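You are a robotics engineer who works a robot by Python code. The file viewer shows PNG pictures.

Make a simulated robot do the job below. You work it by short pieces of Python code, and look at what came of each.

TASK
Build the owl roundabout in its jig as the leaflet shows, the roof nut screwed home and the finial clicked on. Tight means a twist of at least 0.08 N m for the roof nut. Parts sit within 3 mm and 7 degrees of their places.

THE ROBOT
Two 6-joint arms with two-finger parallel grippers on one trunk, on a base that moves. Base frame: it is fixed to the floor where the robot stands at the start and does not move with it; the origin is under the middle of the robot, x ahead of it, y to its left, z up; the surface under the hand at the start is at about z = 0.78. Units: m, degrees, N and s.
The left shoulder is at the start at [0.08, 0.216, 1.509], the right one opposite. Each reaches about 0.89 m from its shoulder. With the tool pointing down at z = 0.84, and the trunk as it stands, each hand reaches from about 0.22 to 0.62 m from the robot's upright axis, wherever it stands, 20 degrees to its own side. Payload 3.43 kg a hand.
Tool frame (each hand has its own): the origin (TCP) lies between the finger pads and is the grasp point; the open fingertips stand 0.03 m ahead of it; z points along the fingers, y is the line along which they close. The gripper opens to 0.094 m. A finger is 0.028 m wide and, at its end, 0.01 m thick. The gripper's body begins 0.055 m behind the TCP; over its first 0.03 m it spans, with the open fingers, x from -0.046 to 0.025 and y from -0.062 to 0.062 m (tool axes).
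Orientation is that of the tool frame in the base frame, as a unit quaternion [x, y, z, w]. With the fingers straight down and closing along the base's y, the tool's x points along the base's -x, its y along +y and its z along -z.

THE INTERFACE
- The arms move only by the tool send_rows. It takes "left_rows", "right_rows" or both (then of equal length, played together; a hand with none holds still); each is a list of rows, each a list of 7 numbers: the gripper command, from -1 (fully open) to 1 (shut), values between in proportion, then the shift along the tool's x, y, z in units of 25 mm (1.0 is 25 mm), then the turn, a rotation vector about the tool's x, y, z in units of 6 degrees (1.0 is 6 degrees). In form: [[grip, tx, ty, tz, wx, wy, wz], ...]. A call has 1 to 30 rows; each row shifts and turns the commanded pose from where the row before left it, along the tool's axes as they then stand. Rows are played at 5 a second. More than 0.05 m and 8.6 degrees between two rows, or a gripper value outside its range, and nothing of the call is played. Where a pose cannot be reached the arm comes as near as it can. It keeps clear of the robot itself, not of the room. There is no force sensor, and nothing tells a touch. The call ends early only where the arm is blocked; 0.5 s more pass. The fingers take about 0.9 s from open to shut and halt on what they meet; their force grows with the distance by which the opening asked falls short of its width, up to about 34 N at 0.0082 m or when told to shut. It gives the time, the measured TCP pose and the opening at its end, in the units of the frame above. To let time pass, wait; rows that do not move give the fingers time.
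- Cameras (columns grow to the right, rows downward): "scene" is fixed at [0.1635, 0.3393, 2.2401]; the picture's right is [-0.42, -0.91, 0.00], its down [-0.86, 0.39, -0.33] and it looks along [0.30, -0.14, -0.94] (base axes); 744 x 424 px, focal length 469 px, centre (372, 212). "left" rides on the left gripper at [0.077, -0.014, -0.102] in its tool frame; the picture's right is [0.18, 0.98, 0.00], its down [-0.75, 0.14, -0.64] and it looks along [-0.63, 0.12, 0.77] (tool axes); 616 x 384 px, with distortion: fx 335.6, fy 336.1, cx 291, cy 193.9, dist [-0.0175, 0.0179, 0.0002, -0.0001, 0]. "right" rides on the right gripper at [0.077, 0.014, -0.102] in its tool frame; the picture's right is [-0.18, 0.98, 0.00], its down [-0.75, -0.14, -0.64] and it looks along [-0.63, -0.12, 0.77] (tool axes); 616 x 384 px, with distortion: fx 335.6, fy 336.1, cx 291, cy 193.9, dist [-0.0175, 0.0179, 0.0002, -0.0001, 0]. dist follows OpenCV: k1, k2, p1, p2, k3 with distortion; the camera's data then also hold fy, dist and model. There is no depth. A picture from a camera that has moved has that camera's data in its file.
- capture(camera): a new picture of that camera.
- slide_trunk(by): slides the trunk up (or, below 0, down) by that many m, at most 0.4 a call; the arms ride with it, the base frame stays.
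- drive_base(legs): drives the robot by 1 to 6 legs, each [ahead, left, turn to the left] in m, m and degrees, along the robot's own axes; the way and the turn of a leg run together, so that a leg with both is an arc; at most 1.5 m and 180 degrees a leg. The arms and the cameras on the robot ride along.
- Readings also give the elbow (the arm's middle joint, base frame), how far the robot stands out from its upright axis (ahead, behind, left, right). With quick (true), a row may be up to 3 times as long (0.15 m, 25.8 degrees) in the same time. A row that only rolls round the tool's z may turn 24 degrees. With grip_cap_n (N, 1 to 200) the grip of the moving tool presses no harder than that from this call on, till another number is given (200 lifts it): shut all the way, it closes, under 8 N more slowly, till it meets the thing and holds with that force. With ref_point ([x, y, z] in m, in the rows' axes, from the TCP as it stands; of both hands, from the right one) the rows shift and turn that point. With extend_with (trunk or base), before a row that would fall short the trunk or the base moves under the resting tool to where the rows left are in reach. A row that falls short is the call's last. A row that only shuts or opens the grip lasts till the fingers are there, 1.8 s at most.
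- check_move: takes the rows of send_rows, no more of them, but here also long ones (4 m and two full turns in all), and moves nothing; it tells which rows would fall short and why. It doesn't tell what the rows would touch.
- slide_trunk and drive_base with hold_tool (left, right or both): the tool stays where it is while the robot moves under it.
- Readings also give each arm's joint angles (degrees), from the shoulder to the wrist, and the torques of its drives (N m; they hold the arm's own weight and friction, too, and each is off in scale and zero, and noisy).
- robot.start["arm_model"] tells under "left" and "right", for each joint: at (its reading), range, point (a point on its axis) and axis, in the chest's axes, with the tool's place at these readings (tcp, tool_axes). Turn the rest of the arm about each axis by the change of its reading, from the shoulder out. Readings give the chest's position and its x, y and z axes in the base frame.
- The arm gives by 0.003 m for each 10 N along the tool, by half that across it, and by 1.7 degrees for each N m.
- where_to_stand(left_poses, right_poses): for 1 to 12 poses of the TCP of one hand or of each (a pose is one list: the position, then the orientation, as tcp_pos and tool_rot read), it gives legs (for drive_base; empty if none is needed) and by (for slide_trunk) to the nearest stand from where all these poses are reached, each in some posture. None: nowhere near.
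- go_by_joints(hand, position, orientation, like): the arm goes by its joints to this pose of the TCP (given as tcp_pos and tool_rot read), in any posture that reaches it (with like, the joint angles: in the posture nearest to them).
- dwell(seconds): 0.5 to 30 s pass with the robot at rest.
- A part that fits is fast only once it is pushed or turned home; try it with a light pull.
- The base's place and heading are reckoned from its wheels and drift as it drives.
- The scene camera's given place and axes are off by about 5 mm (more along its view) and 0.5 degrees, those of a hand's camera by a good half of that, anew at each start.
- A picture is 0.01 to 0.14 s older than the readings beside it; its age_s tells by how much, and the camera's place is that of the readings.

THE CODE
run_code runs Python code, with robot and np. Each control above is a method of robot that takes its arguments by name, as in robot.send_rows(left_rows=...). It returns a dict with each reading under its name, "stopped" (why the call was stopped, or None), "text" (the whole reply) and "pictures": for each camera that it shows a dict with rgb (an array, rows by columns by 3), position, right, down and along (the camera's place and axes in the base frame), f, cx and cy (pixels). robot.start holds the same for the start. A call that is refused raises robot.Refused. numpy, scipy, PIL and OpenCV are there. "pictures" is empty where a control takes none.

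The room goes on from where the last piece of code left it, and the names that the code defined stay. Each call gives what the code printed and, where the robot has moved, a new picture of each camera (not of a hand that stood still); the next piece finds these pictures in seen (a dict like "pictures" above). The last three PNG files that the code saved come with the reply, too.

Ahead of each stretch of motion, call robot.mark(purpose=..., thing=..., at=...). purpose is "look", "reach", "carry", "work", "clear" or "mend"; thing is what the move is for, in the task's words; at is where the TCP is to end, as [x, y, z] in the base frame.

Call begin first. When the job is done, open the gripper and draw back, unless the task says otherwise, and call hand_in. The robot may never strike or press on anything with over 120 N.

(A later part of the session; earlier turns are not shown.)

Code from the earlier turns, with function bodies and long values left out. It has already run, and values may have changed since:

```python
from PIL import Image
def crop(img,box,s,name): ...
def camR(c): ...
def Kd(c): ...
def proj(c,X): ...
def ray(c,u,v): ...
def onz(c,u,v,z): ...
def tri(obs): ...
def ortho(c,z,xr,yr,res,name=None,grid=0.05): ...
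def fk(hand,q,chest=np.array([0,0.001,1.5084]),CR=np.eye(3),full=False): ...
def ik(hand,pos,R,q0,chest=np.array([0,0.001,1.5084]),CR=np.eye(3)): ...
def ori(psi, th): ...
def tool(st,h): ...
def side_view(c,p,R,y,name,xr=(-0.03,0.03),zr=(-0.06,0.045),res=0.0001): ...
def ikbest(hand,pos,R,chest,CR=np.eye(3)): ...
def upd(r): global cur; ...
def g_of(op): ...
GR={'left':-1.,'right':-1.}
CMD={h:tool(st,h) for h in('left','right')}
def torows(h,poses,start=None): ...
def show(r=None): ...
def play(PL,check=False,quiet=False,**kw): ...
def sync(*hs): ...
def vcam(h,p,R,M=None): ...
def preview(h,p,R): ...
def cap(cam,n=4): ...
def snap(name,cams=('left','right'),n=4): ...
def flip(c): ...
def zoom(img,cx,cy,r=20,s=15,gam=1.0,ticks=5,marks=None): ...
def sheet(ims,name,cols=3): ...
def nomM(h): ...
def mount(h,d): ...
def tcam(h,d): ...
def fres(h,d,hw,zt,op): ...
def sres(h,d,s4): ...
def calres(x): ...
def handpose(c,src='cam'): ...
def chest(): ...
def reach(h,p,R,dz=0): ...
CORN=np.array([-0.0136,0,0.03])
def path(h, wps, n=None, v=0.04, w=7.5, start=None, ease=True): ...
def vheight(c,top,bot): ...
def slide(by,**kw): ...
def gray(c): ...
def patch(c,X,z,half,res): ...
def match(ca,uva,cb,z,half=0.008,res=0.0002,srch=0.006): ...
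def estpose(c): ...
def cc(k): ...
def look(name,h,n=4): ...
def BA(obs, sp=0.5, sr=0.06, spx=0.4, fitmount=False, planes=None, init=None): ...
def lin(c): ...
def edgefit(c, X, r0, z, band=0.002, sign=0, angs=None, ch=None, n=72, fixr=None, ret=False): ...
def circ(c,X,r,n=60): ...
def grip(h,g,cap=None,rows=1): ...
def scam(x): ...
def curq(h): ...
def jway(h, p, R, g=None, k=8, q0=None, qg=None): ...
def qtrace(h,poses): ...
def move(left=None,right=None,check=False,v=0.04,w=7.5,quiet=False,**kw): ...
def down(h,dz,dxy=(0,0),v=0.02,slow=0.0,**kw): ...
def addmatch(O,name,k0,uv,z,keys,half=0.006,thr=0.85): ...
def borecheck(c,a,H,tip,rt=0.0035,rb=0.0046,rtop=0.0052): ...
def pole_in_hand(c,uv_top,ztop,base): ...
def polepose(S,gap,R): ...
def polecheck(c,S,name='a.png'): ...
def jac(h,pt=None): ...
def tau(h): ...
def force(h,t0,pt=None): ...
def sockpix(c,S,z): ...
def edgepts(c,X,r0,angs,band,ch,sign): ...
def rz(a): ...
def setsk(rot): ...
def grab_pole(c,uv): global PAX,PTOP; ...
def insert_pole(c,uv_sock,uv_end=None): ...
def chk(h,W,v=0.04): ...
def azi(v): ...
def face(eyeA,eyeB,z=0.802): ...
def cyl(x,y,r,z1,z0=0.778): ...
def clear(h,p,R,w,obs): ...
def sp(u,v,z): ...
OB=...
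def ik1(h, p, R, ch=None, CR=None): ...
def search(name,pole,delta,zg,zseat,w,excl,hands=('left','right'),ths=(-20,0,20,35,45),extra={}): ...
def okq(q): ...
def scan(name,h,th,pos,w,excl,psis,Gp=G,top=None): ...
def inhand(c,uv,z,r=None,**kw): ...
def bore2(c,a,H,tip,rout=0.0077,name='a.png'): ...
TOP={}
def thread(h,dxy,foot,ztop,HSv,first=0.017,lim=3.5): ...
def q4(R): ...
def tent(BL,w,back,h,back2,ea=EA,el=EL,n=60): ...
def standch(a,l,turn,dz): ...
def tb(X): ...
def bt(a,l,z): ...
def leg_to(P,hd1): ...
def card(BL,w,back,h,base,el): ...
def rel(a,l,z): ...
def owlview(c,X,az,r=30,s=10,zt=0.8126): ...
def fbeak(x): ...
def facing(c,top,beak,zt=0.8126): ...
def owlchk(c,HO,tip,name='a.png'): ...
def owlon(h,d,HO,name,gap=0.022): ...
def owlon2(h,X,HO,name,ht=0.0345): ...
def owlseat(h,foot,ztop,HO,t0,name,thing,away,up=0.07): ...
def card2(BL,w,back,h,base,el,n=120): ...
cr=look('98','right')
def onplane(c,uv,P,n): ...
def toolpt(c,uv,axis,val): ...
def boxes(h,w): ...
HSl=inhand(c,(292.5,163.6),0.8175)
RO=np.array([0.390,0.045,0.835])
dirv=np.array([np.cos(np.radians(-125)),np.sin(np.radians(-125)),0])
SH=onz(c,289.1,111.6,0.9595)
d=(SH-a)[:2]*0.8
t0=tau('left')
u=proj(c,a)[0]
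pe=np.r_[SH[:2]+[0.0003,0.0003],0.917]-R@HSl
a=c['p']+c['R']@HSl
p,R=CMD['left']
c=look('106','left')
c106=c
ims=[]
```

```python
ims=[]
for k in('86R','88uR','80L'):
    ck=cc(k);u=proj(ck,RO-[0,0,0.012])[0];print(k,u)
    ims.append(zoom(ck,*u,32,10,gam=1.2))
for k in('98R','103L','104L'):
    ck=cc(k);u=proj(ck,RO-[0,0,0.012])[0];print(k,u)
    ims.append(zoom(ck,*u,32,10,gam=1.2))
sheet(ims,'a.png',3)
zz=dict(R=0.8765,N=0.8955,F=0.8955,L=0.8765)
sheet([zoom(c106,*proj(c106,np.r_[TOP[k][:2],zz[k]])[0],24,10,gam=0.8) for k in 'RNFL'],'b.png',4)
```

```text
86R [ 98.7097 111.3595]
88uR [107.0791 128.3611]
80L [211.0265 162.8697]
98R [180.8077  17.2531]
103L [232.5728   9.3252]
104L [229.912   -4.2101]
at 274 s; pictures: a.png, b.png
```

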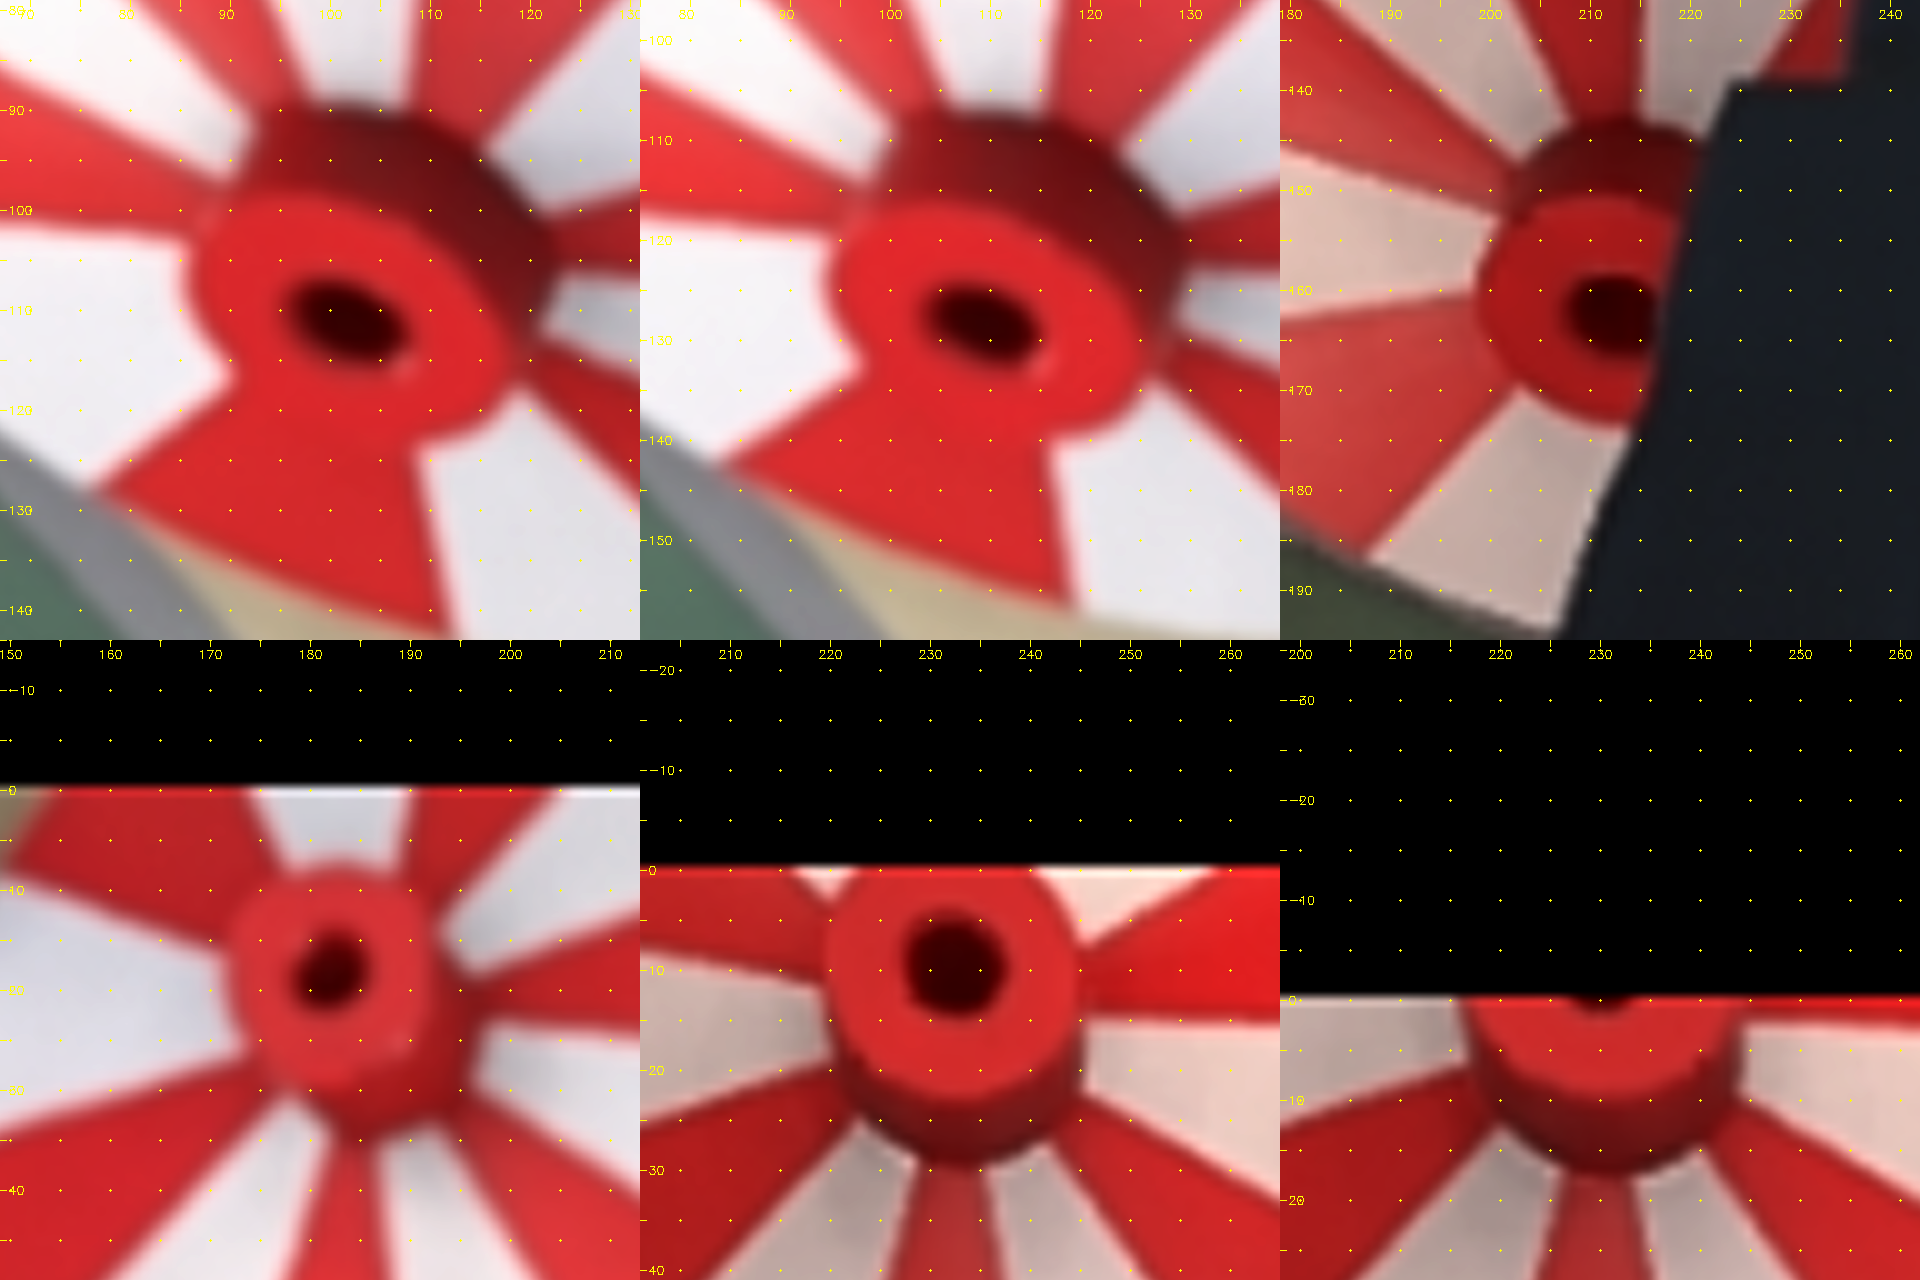

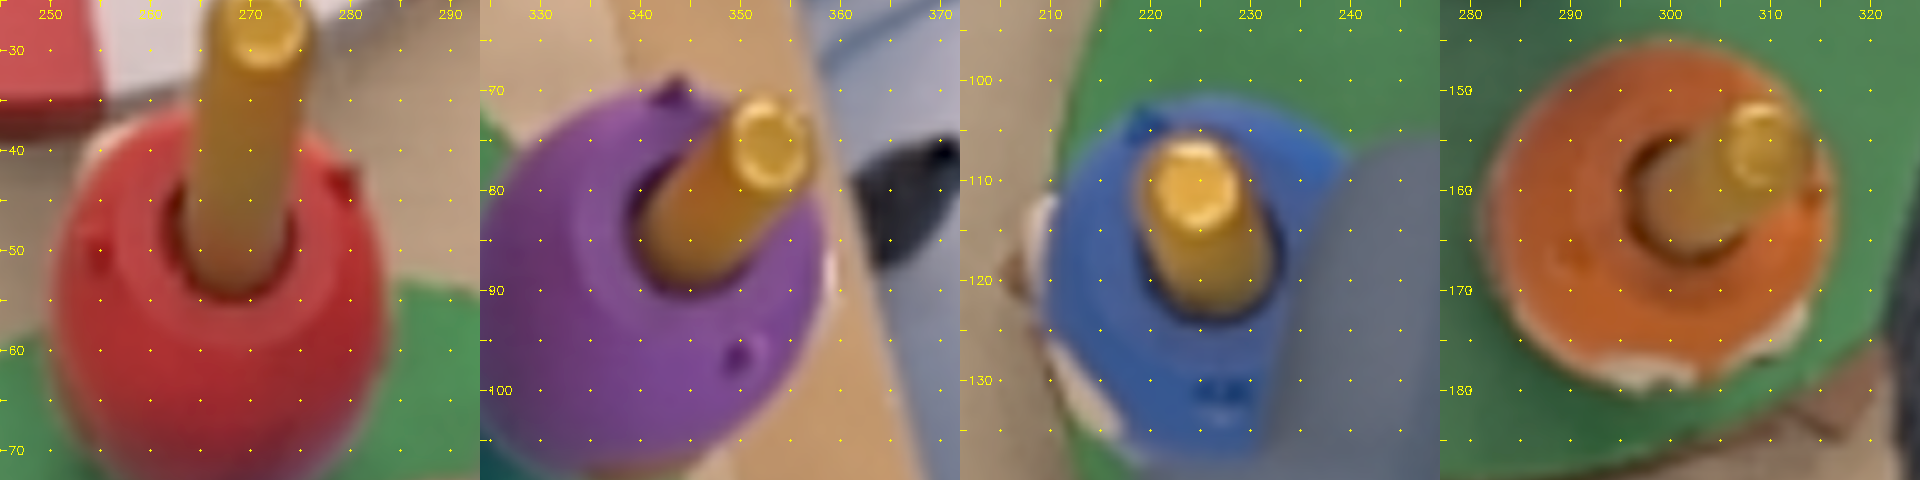

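```python
EAR=dict(R=((255,50.3),(279.7,42.8)),N=((343.2,69.8),(349.8,96.7)),F=((226.8,131.3),(219,104.2)),L=((314.3,160.2),(290.5,166.5)))
for k,(a_,b_) in EAR.items():
    e1,e2=onz(c106,*a_,zz[k]),onz(c106,*b_,zz[k]);m=(e1+e2)/2-SH
    print(k,'faces',round((np.degrees(np.arctan2(*(e2-e1)[1::-1]))+90+180)%360-180,1),'at',round(np.degrees(np.arctan2(m[1],m[0])),1),np.linalg.norm(m[:2]).round(4))
obs=[(cc('86R'),101.8,111.4),(cc('88uR'),109.2,128.5),(cc('80L'),212.3,162.3),(cc('98R'),182,18.1),(cc('103L'),232.3,9.3)]
X,e=tri(obs);print(X,e);RO=X
c3=cc('103L');print('hub dia',np.linalg.norm(onz(c3,219.3,9.3,X[2])-onz(c3,245.2,9.3,X[2])))
ims=[]
for k in('86R','103L'):
    ck=cc(k);u=proj(ck,RO-[0,0,0.02])[0]
    ims.append(zoom(ck,*u,110,4,ticks=10,gam=1.2,marks=[circ(ck,RO,0.0115),circ(ck,RO-[0,0,0.014],0.0115),circ(ck,np.r_[RO[:2],0.778],0.066),circ(ck,np.r_[RO[:2],0.786],0.066)]))
sheet(ims,'a.png',2)
```

```text
R faces -97.1 at -98.8 0.0466
N faces 167.8 at 169.6 0.0446
F faces -10.7 at -8.6 0.0488
L faces 78.6 at 79.6 0.0469
[0.3909 0.0449 0.8213] [array([-1.6, -0.4]), array([-0.7, -0.6]), array([ 0. , -0.1]), array([-0.2, -0.8]), array([-0.6,  1.2])]
hub dia 0.02461545476850798
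at 274 s; pictures: a.png
```

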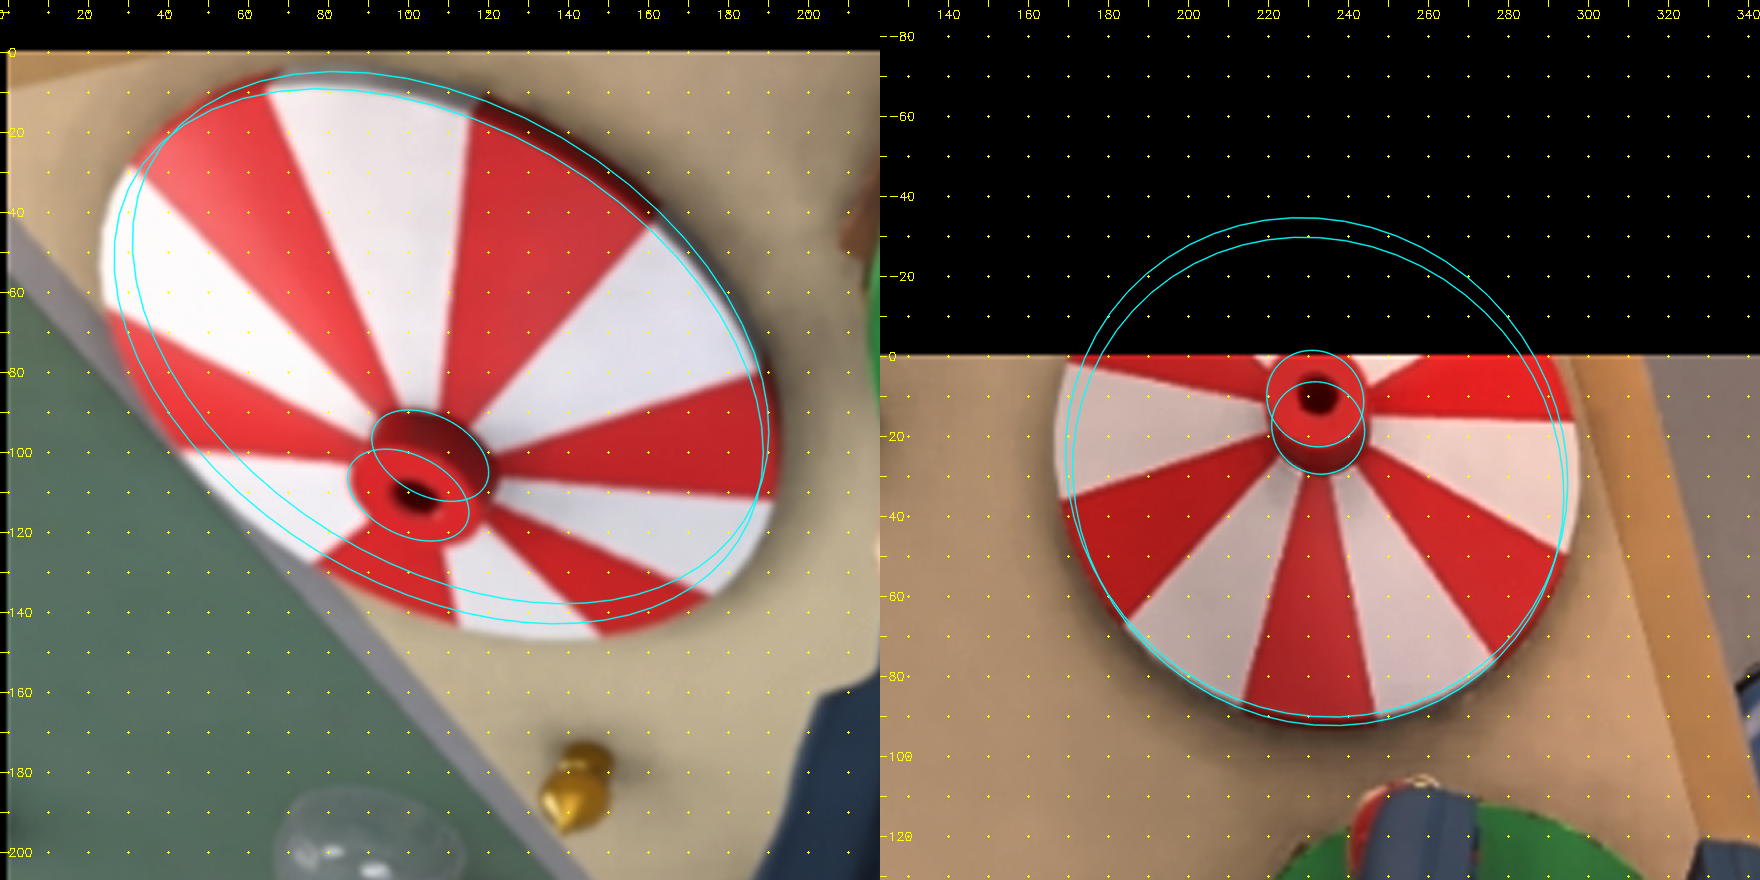

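```python
b1,b2=onz(c3,213.5,87.5,0.788)-RO,onz(c3,247,89.5,0.788)-RO
azr=(np.degrees(np.arctan2(b1[1],b1[0]))+np.degrees(np.arctan2(b2[1],b2[0])))/2;print('red stripe centred at',azr)
Rf=ori(40,35);HF=CORN+Rf.T@np.array([0,0,0.0095]);pg=RO-Rf@HF
robot.mark(purpose='reach',thing='roof',at=list(pg))
WR=[(np.array([0.33,-0.04,0.96]),ori(34,38),g_of(0.042)),(pg+[0,0,0.04],Rf,g_of(0.042),0.03)]
WL=[(np.array([0.57,0.33,1.045]),ori(-118,42))]
move(left=WL,right=WR,quiet=True)
cr=look('107','right');c=look('107','left')
u=proj(cr,RO)[0];print(u)
sheet([zoom(cr,*u,36,11,gam=1.1,marks=[circ(cr,RO,0.0123),circ(cr,RO,0.005)])],'a.png',1)
```

```text
red stripe centred at 60.537133558469044
10 rows: left hand would fall short: row 6, 7, 8, 9 (row 6: joint 5 at its end (1 is at the shoulder); short by 0.014 m and 1.0 degrees; no clear posture reaches the last pose from here; it does with the base 0.0 m ahead and 0.1 to the left; it does with the tool turned by [-5.0, -10.0, 10.0] degrees about the base axes; with extend_with the robot looks for a place from which the rows are in reach)
left [0.473 0.259 1.01 ] [  25.  -14.    0.  115.   41. -109.   84.] 0.0
left [0.485 0.268 1.014] [  28.  -13.    0.  114.   41. -111.   84.] 0.0
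left [0.496 0.276 1.018] [  30.  -11.    0.  114.   41. -113.   83.] 0.0
left [0.507 0.284 1.022] [  32.  -10.    0.  113.   42. -114.   82.] 0.0
left [0.519 0.293 1.026] [  35.   -9.    0.  113.   42. -115.   82.] 2.2
left [0.53  0.301 1.03 ] [  37.   -8.    0.  113.   42. -115.   81.] 6.9
left [0.542 0.309 1.035] [  38.   -7.    0.  112.   43. -115.   81.] 11.3
left [0.553 0.318 1.039] [  40.   -6.    0.  111.   43. -115.   81.] 15.5
left [0.564 0.326 1.043] [  42.   -5.    0.  111.   43. -115.   80.] 19.4
left [0.57  0.33  1.045] [  43.   -4.    0.  110.   43. -115.   80.] 21.2
right [ 0.247 -0.14   1.06 ] [  26.    1.    0.  109.   44. -107.  101.] 0.0
right [ 0.267 -0.116  1.036] [  21.   -1.    0.  107.   42. -102.  100.] 0.0
right [ 0.286 -0.093  1.013] [ 16.  -2.   0. 104.  40. -98.  99.] 0.0
right [ 0.306 -0.069  0.989] [ 11.  -3.   0. 101.  39. -93.  99.] 0.0
right [ 0.326 -0.045  0.965] [  5.  -3.   0.  98.  38. -89.  99.] 0.0
right [ 0.34  -0.025  0.946] [  1.  -3.   0.  94.  37. -85.  99.] 0.0
right [ 0.353 -0.006  0.929] [ -3.  -3.   0.  91.  36. -81. 100.] 0.0
right [0.367 0.013 0.911] [ -7.  -2.   0.  87.  36. -77. 100.] 0.0
right [0.38  0.032 0.893] [-11.  -1.   0.  83.  35. -73. 101.] 0.0
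right [0.386 0.041 0.884] [-13.   0.   0.  81.  35. -71. 101.] 0.0
Traceback (most recent call last):
  File "code166", line 7, in <module>
    move(left=WL,right=WR,quiet=True)
    ~~~~^^^^^^^^^^^^^^^^^^^^^^^^^^^^^
  File "code30", line 28, in move
    raise RuntimeError('would fall short')
RuntimeError: would fall short
at 274 s; pictures: scene
```

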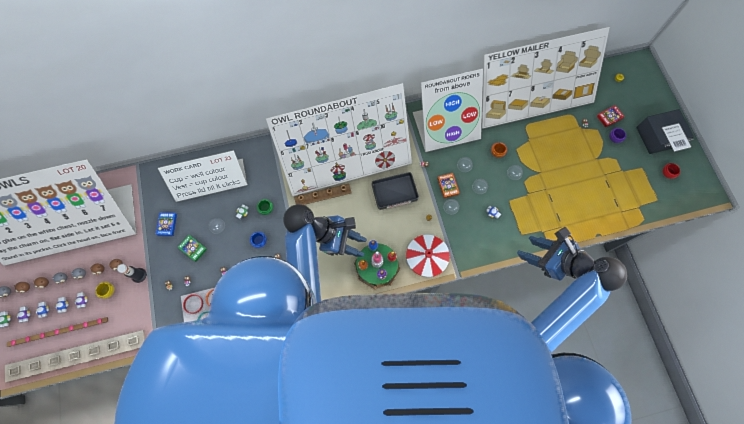

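```python
WL=[(np.array([0.58,0.32,1.06]),ori(-85,45))]
move(left=WL,right=WR,quiet=True)
cr=look('107','right');c=look('107','left')
u=proj(cr,RO)[0];print(u)
sheet([zoom(cr,*u,36,11,gam=1.1,marks=[circ(cr,RO,0.0123),circ(cr,RO,0.005)])],'a.png',1)
```

```text
107R est-cmd mm [-1.7 -0.7 -0.8] cam/tcp/fk [array([ 0. , -0.2,  0.3]), array([ 0.6,  0.2, -0.2]), array([-0.6, -0.1, -0. ])]
107L est-cmd mm [-0.5  0.6 -0.5] cam/tcp/fk [array([ 0.8, -1. , -0.2]), array([-0.6,  0.5, -0.1]), array([-0.2,  0.5,  0.3])]
[297.5454 160.2331]
at 277 s; pictures: scene, right, left, a.png
```

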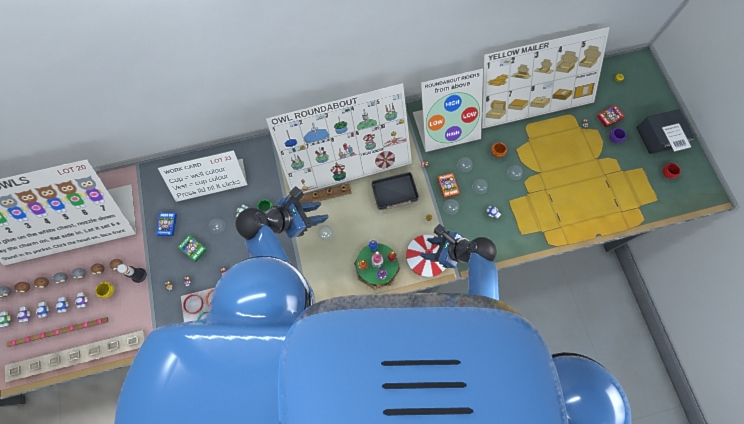

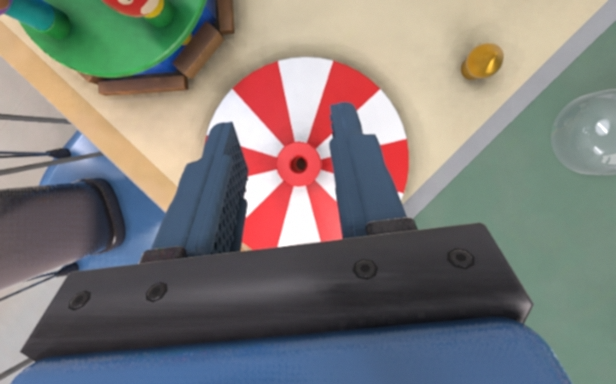

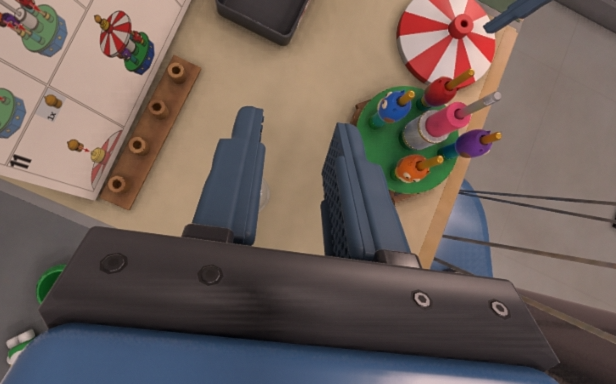

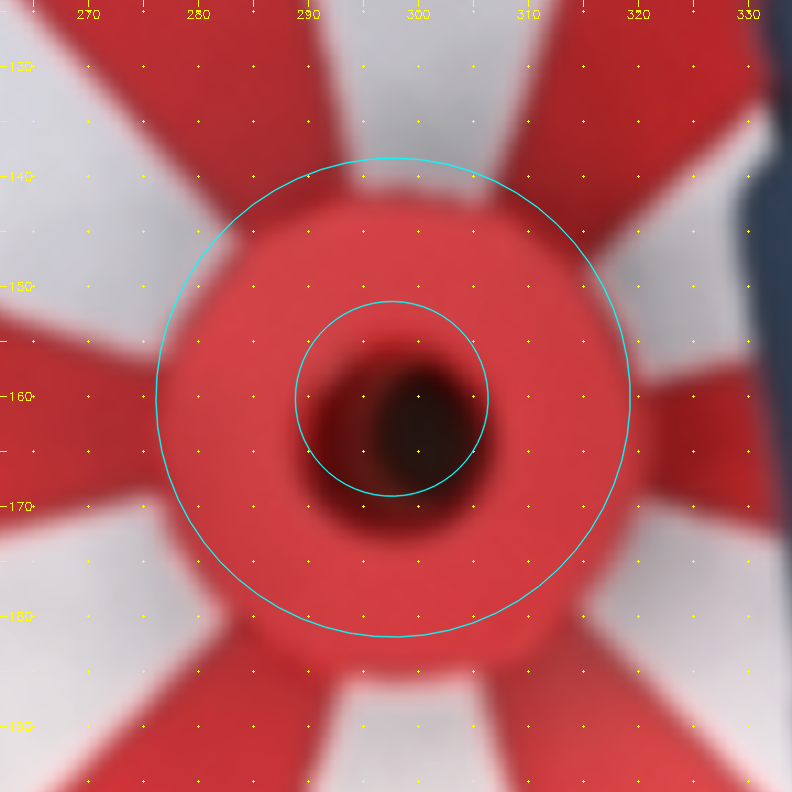

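```python
sheet([zoom(c,463,25,20,16,gam=1.1,marks=[proj(c,RO)]),zoom(c,*proj(c,SH)[0],20,16,gam=1,marks=[proj(c,SH)])],'b.png',2)
RO=onz(cr,298.1,163.8,0.8213);print(RO)
pg=RO-Rf@HF
move(right=[(pg+[0,0,0.012],Rf,GR['right'],0.014),(pg+[0,0,0.002],Rf,GR['right'],0.006)],quiet=True)
c107r=cr;c107=c
cr=look('108','right')
u=proj(cr,RO)[0];print(u,cr['p']+cr['R']@CORN)
sheet([zoom(cr,*u,44,9,gam=1.1,marks=[circ(cr,RO,0.0125),circ(cr,RO,0.005),proj(cr,np.r_[(cr['p']+cr['R']@HF)[:2],RO[2]])])],'a.png',1)
```

```text
[0.3894 0.0436 0.8213]
108R est-cmd mm [ 0.3 -0.8 -0.2] cam/tcp/fk [array([ 1.1, -0.5, -0.1]), array([-0.2,  0.7,  0.1]), array([-0.9, -0.2, -0. ])]
[288.1517 164.0228] [0.3896 0.0428 0.8136]
at 279 s; pictures: scene, right, b.png, a.png
```

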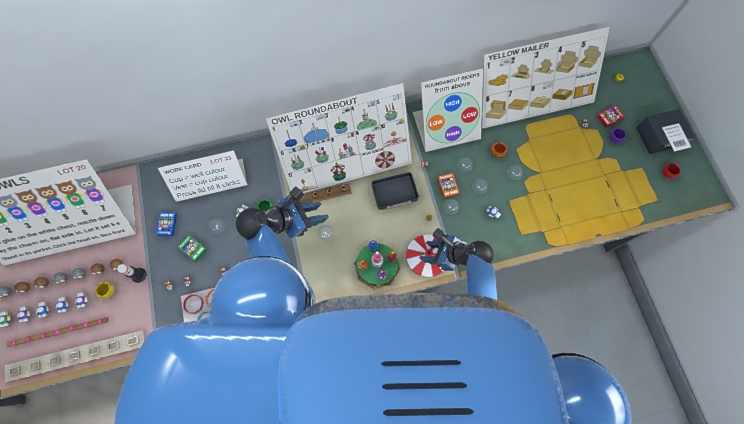

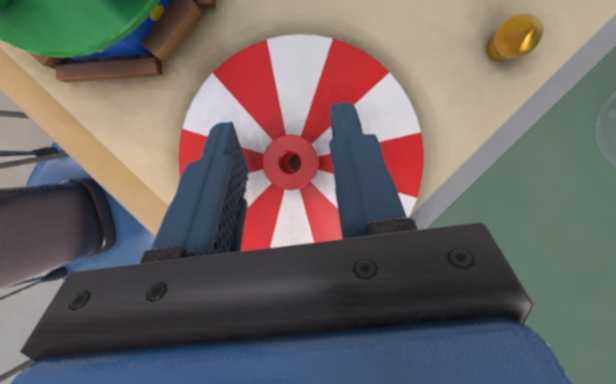

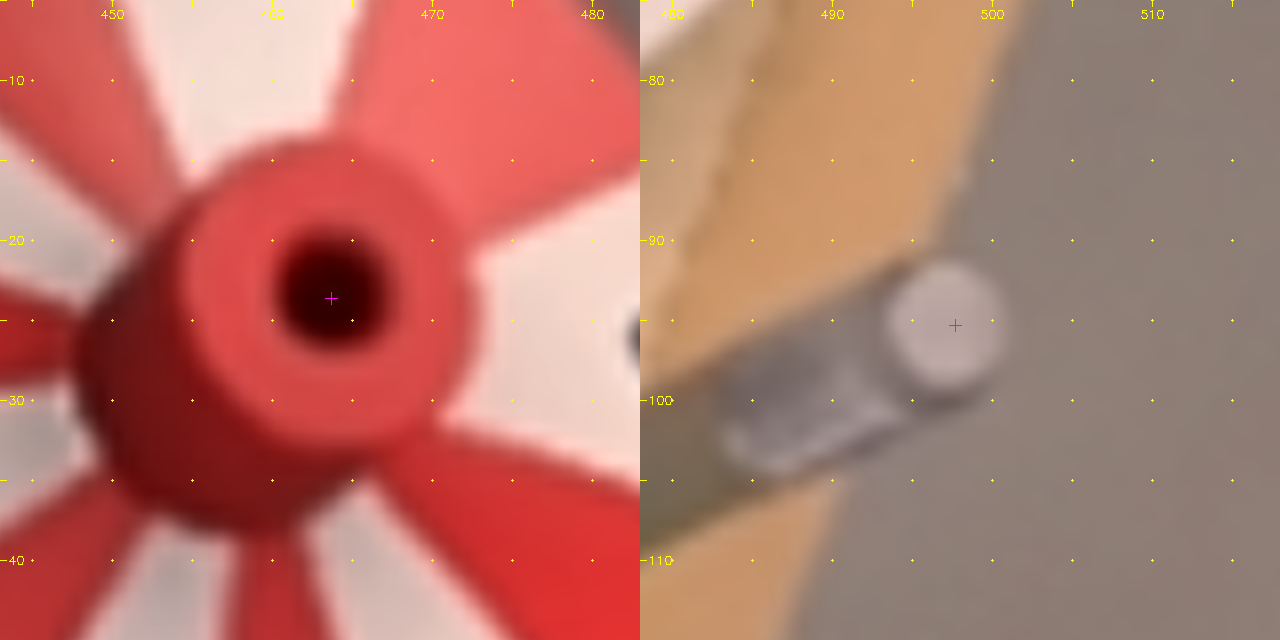

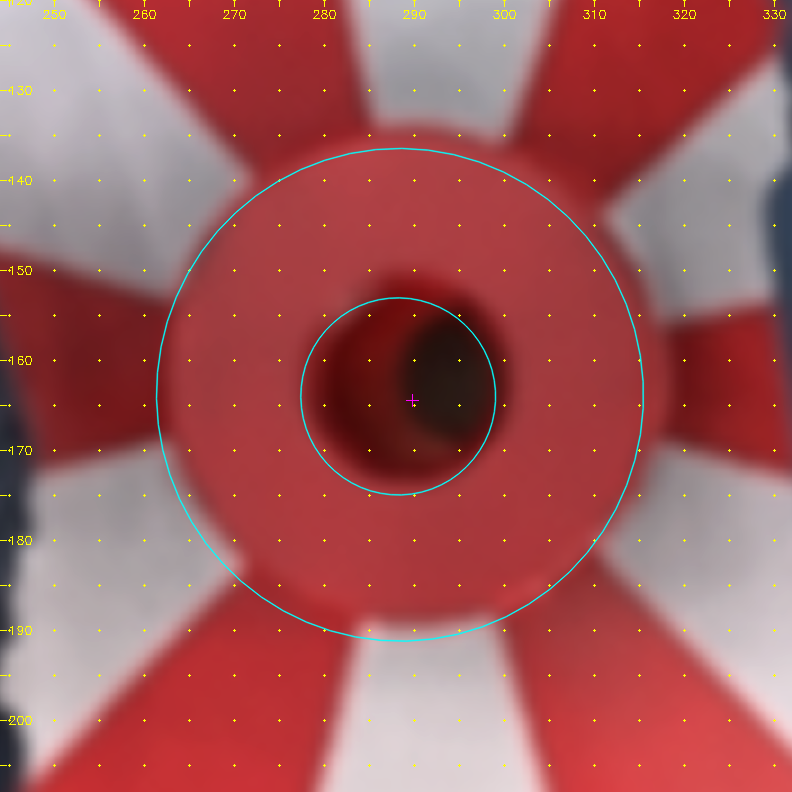

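```python
p,R=CMD['right']
X=onz(cr,289.7,161.8,0.8213);d=X-(p+R@HF);print(d)
play({'right':[(p+np.r_[d[:2],-0.002],R,GR['right'])]},quiet=True)
grip('right',1,cap=20)
cr=look('109','right')
u=proj(cr,RO)[0];print(u,cr['p']+cr['R']@CORN)
sheet([zoom(cr,290,163,44,9,gam=1.1,marks=[circ(cr,np.r_[(cr['p']+cr['R']@HF)[:2],RO[2]],0.005)])],'a.png',1)
print(proj(cr,np.r_[(cr['p']+cr['R']@HF)[:2],RO[2]]))
```

```text
[ 0.001   0.0007 -0.0018]
left tcp [0.5787 0.3212 1.0595] err mm [-0.8  0.6  0. ] deg [ 0.04  0.03 -0.02] open 0.0312 q [46.1, -12.1, 0.0, 120.3, 46.0, -101.3, 104.6] tau [0.95, 4.74, -0.78, 6.29, 0.99, 0.17, -0.22]
right tcp [0.3858 0.0393 0.8439] err mm [-0.2 -0.3 -0.1] deg [-0.1  -0.26 -0.02] open 0.0249 q [-13.0, 2.6, 0.0, 69.9, 36.7, -64.4, 95.8] tau [-1.37, 9.32, -0.57, 6.13, 0.55, -0.02, -0.03]
t 280.4 stopped None chest [0.0876, 0.3495, 1.5029] base [0.0896, 0.3496, -43.2]
109R est-cmd mm [ 0.7 -0.6 -0.3] cam/tcp/fk [array([ 1.7, -0.5, -0.4]), array([-0.9,  0.3,  0.2]), array([-0.8,  0.1,  0.2])]
[285.5262 167.4065] [0.3914 0.0428 0.8113]
[[289.2417 164.4853]]
at 280 s; pictures: scene, right, a.png
```

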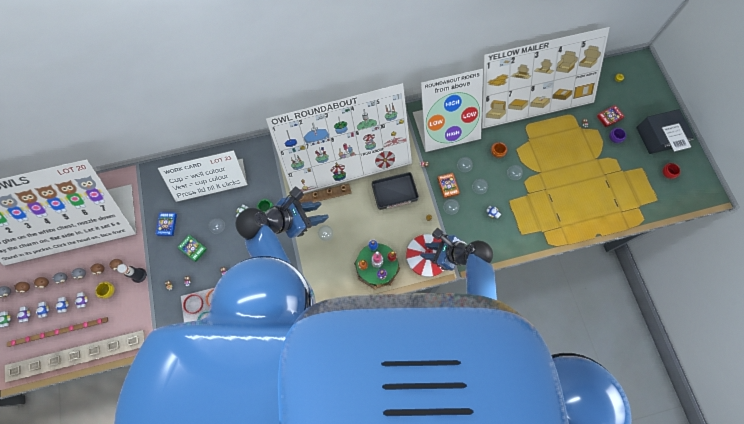

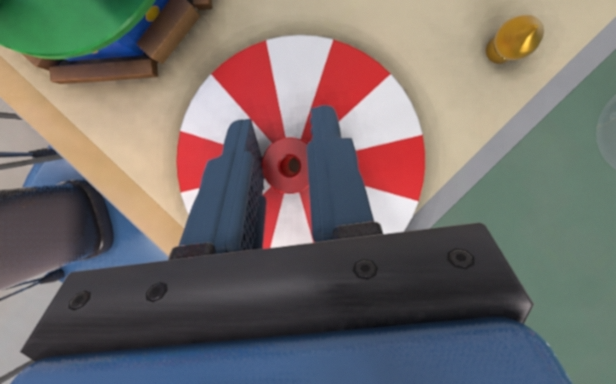

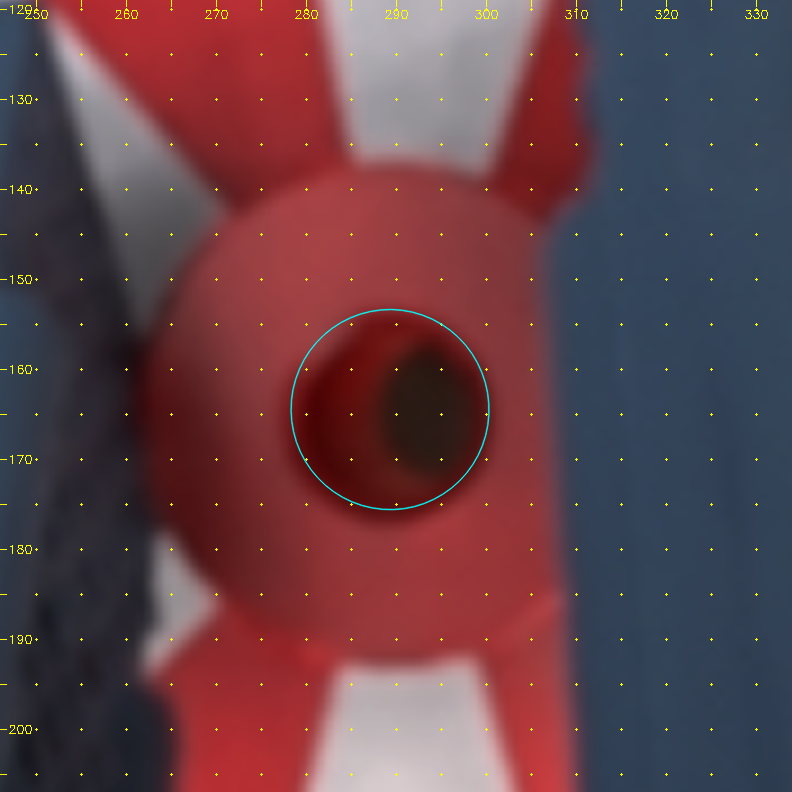

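```python
HF=inhand(cr,(289.1,165.3),0.8213);HFH=0.0433
c109=cr
Rf2=ori(59.5,35);dv=np.array([np.cos(np.radians(59.5)),np.sin(np.radians(59.5)),0])
pf=np.r_[SH[:2],0.9595+HFH+0.006]-Rf2@HF
p,R=CMD['right']
robot.mark(purpose='carry',thing='roof',at=list(np.r_[SH[:2],0.95]-Rf2@HF))
move(right=[(p+[0,0,0.025],R,1,0.012),(p+[-0.003,0.015,0.13],ori(52,35),1,0.03),(pf-0.088*dv+[0,0,0.010],Rf2,1,0.025)],quiet=True)
cr=look('110','right')
u=proj(cr,SH)[0];print(u,cr['p']+cr['R']@HF)
sheet([zoom(cr,*u,20,18,gam=0.9,marks=[proj(cr,SH)]),zoom(cr,290,163,40,9,gam=1.1,marks=[circ(cr,cr['p']+cr['R']@HF,0.005)])],'a.png',2)
```

```text
in hand [-0.0082 -0.0001  0.0216]
110R est-cmd mm [ 0.8 -0.1  1.3] cam/tcp/fk [array([ 2.3, -0.2, -0.6]), array([-1.4,  0.2,  0. ]), array([-0.9, -0. ,  0.6])]
[277.4213  22.1068] [0.3861 0.1275 1.0201]
at 283 s; pictures: scene, right, a.png
```

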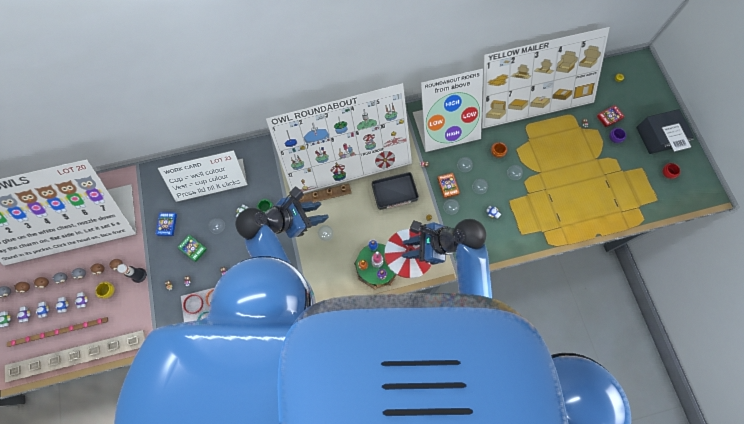

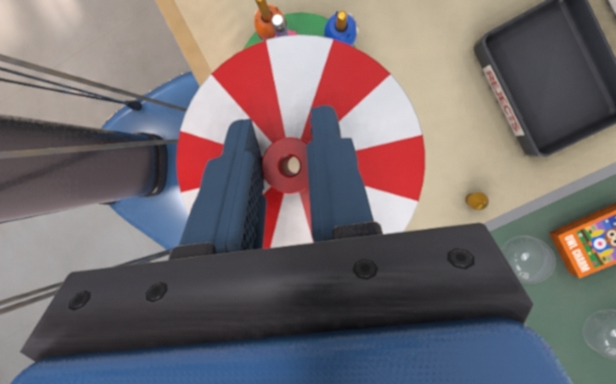

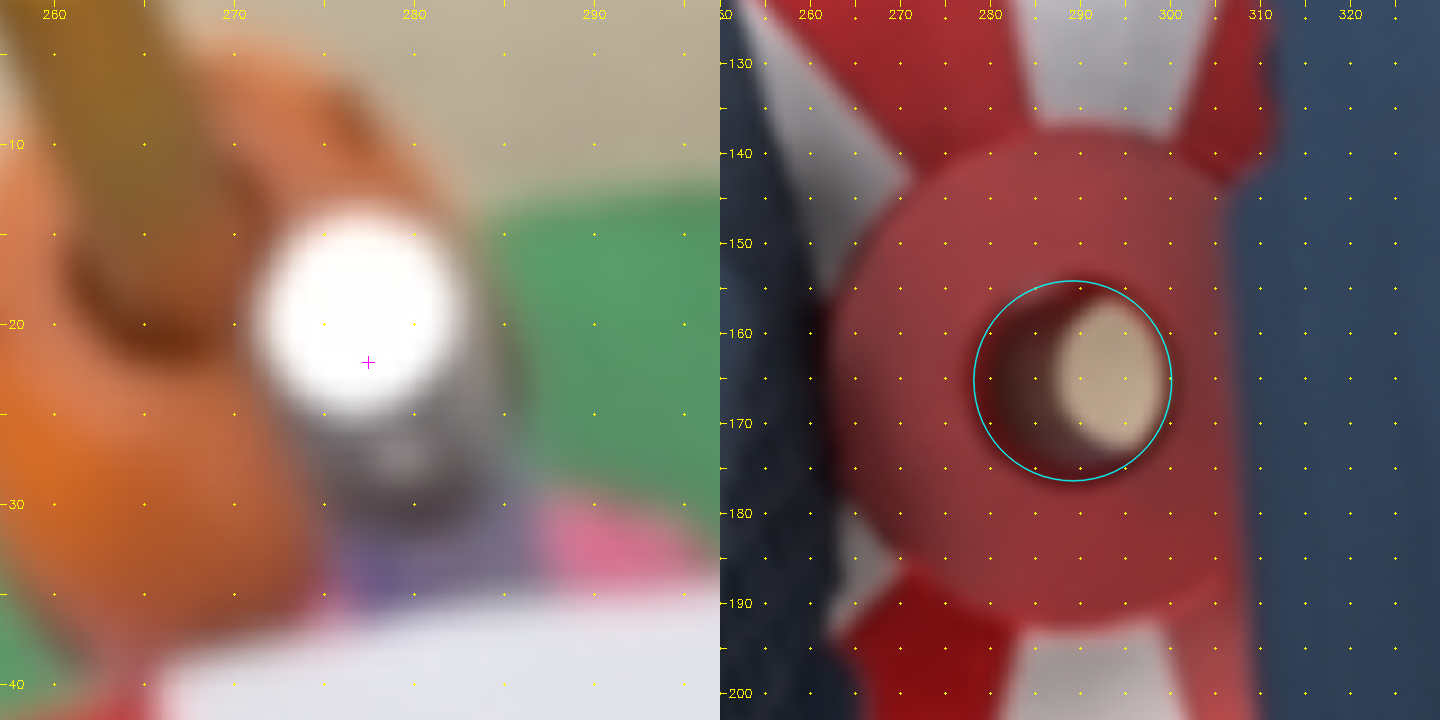

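```python
X=onz(cr,276.9,19.3,0.9595);print(X,SH)
Xm=(X+SH)/2
pf=np.r_[Xm[:2],0.9595+HFH+0.005]-Rf2@HF
move(right=[(pf-0.012*dv+[0,0,0.005],Rf2,1,0.022),(pf,Rf2,1,0.006)],quiet=True)
cr=look('111','right');a=cr['p']+cr['R']@HF;print(a,proj(cr,np.r_[a[:2],SH[2]]))
u=proj(cr,a)[0]+[3,0]
sheet([zoom(cr,*u,22,18,gam=0.8,marks=[circ(cr,a,0.005),circ(cr,a-[0,0,0.033],0.0045),circ(cr,np.r_[a[:2],SH[2]],0.003)]),zoom(cr,*u,22,18,gam=0.8,marks=[circ(cr,Xm,0.003)])],'a.png',2)
c=look('111','left');Image.fromarray(c['rgb'][0:230,340:616]).resize((1104,920),Image.BICUBIC).save('b.png')
```

```text
[0.4308 0.2049 0.9595] [0.43   0.2034 0.9595]
111R est-cmd mm [ 0.5 -0.4  0. ] cam/tcp/fk [array([ 1.3, -0.4,  0.4]), array([ 0.1,  0.6, -0.8]), array([-1.4, -0.2,  0.4])]
[0.4309 0.2038 1.0078] [[298.0781 164.4253]]
111L est-cmd mm [-0.1  0.1  0. ] cam/tcp/fk [array([ 0.8, -1.1, -0.2]), array([-0.6,  0.6, -0.1]), array([-0.2,  0.5,  0.3])]
at 285 s; pictures: scene, right, a.png, b.png
```

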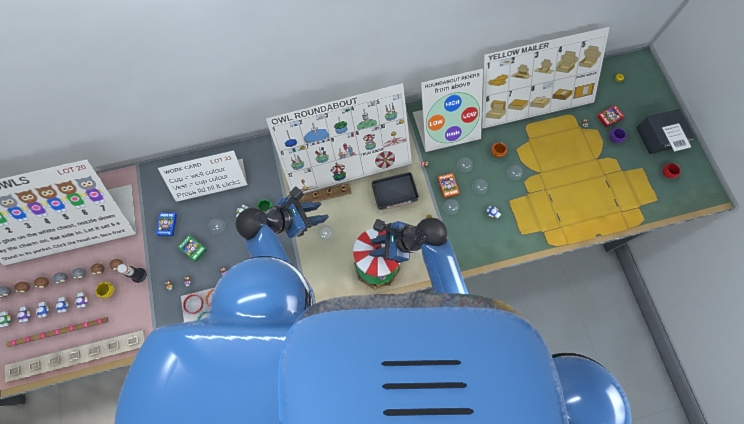

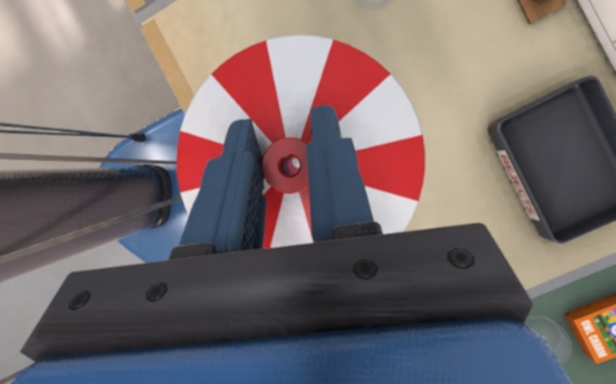

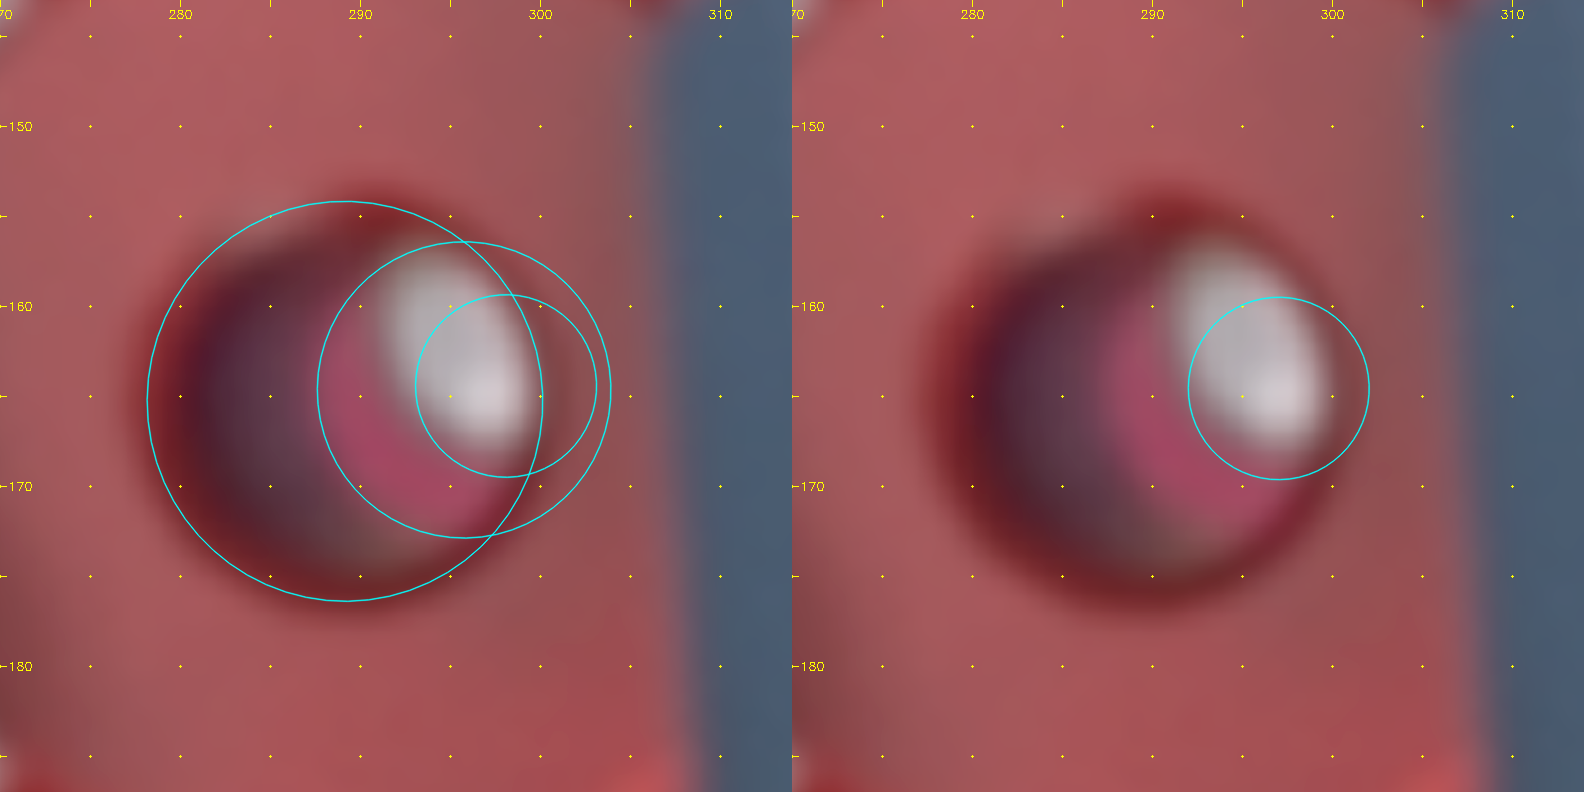

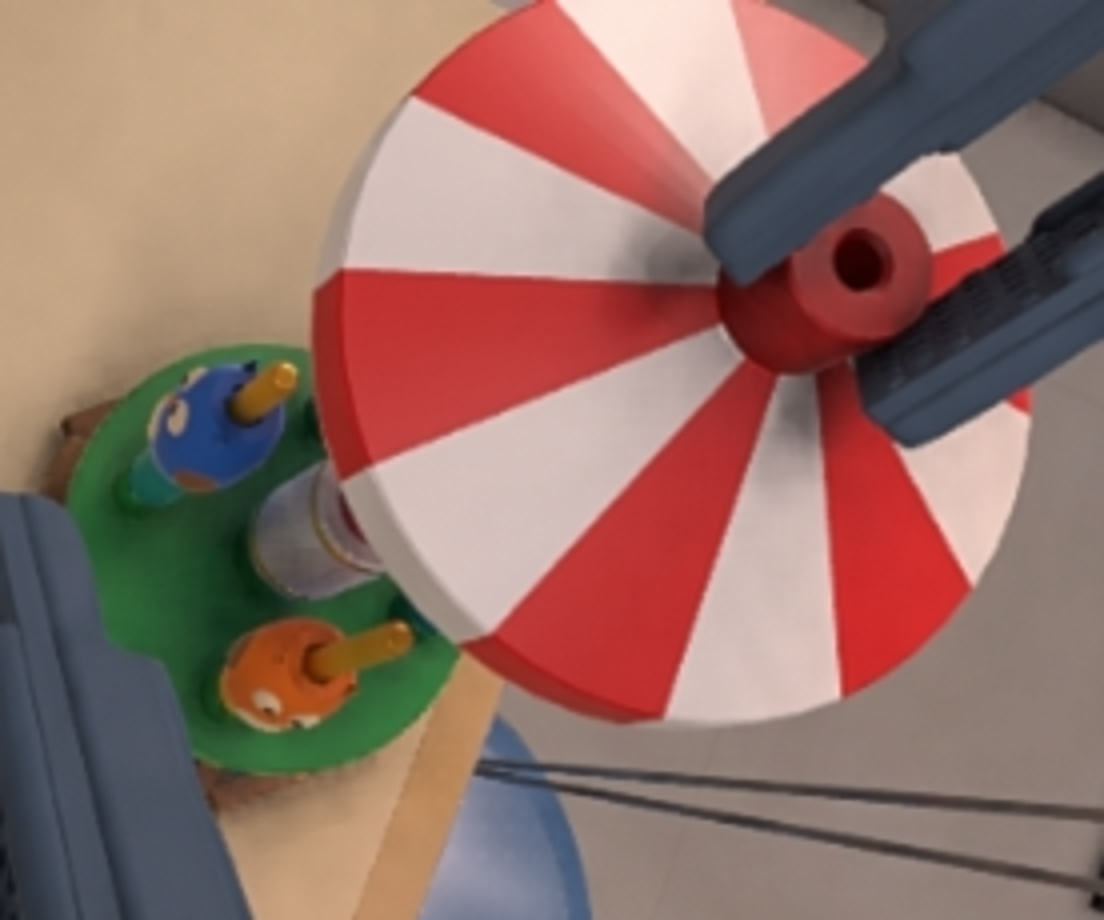

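```python
X=onz(cr,296.9,162.1,0.9595);d=(X-a)[:2]*0.85;print(X,d)
p,R=CMD['right'];t0=tau('right')
move(right=[(p+np.r_[d,-0.004],R,1,0.004),(p+np.r_[d,-0.03],R,1,0.004)],quiet=True)
cr=look('112','right');a=cr['p']+cr['R']@HF;print(a,force('right',t0,a))
sheet([zoom(cr,290,163,40,9,gam=0.9,marks=[circ(cr,a,0.005),circ(cr,np.r_[a[:2],SH[2]],0.003)])],'a.png',1)
```

```text
[0.4313 0.2053 0.9595] [0.0003 0.0013]
112R est-cmd mm [-0.3 -0.4  0.5] cam/tcp/fk [array([ 0.8, -0.2, -0.6]), array([0.2, 0. , 0. ]), array([-1. ,  0.2,  0.6])]
[0.4309 0.2046 0.9783] ('hand pushes with', array([ 0.3,  0.3, -0.3]), 'z only', np.float64(-0.0))
at 287 s; pictures: scene, right, a.png
```

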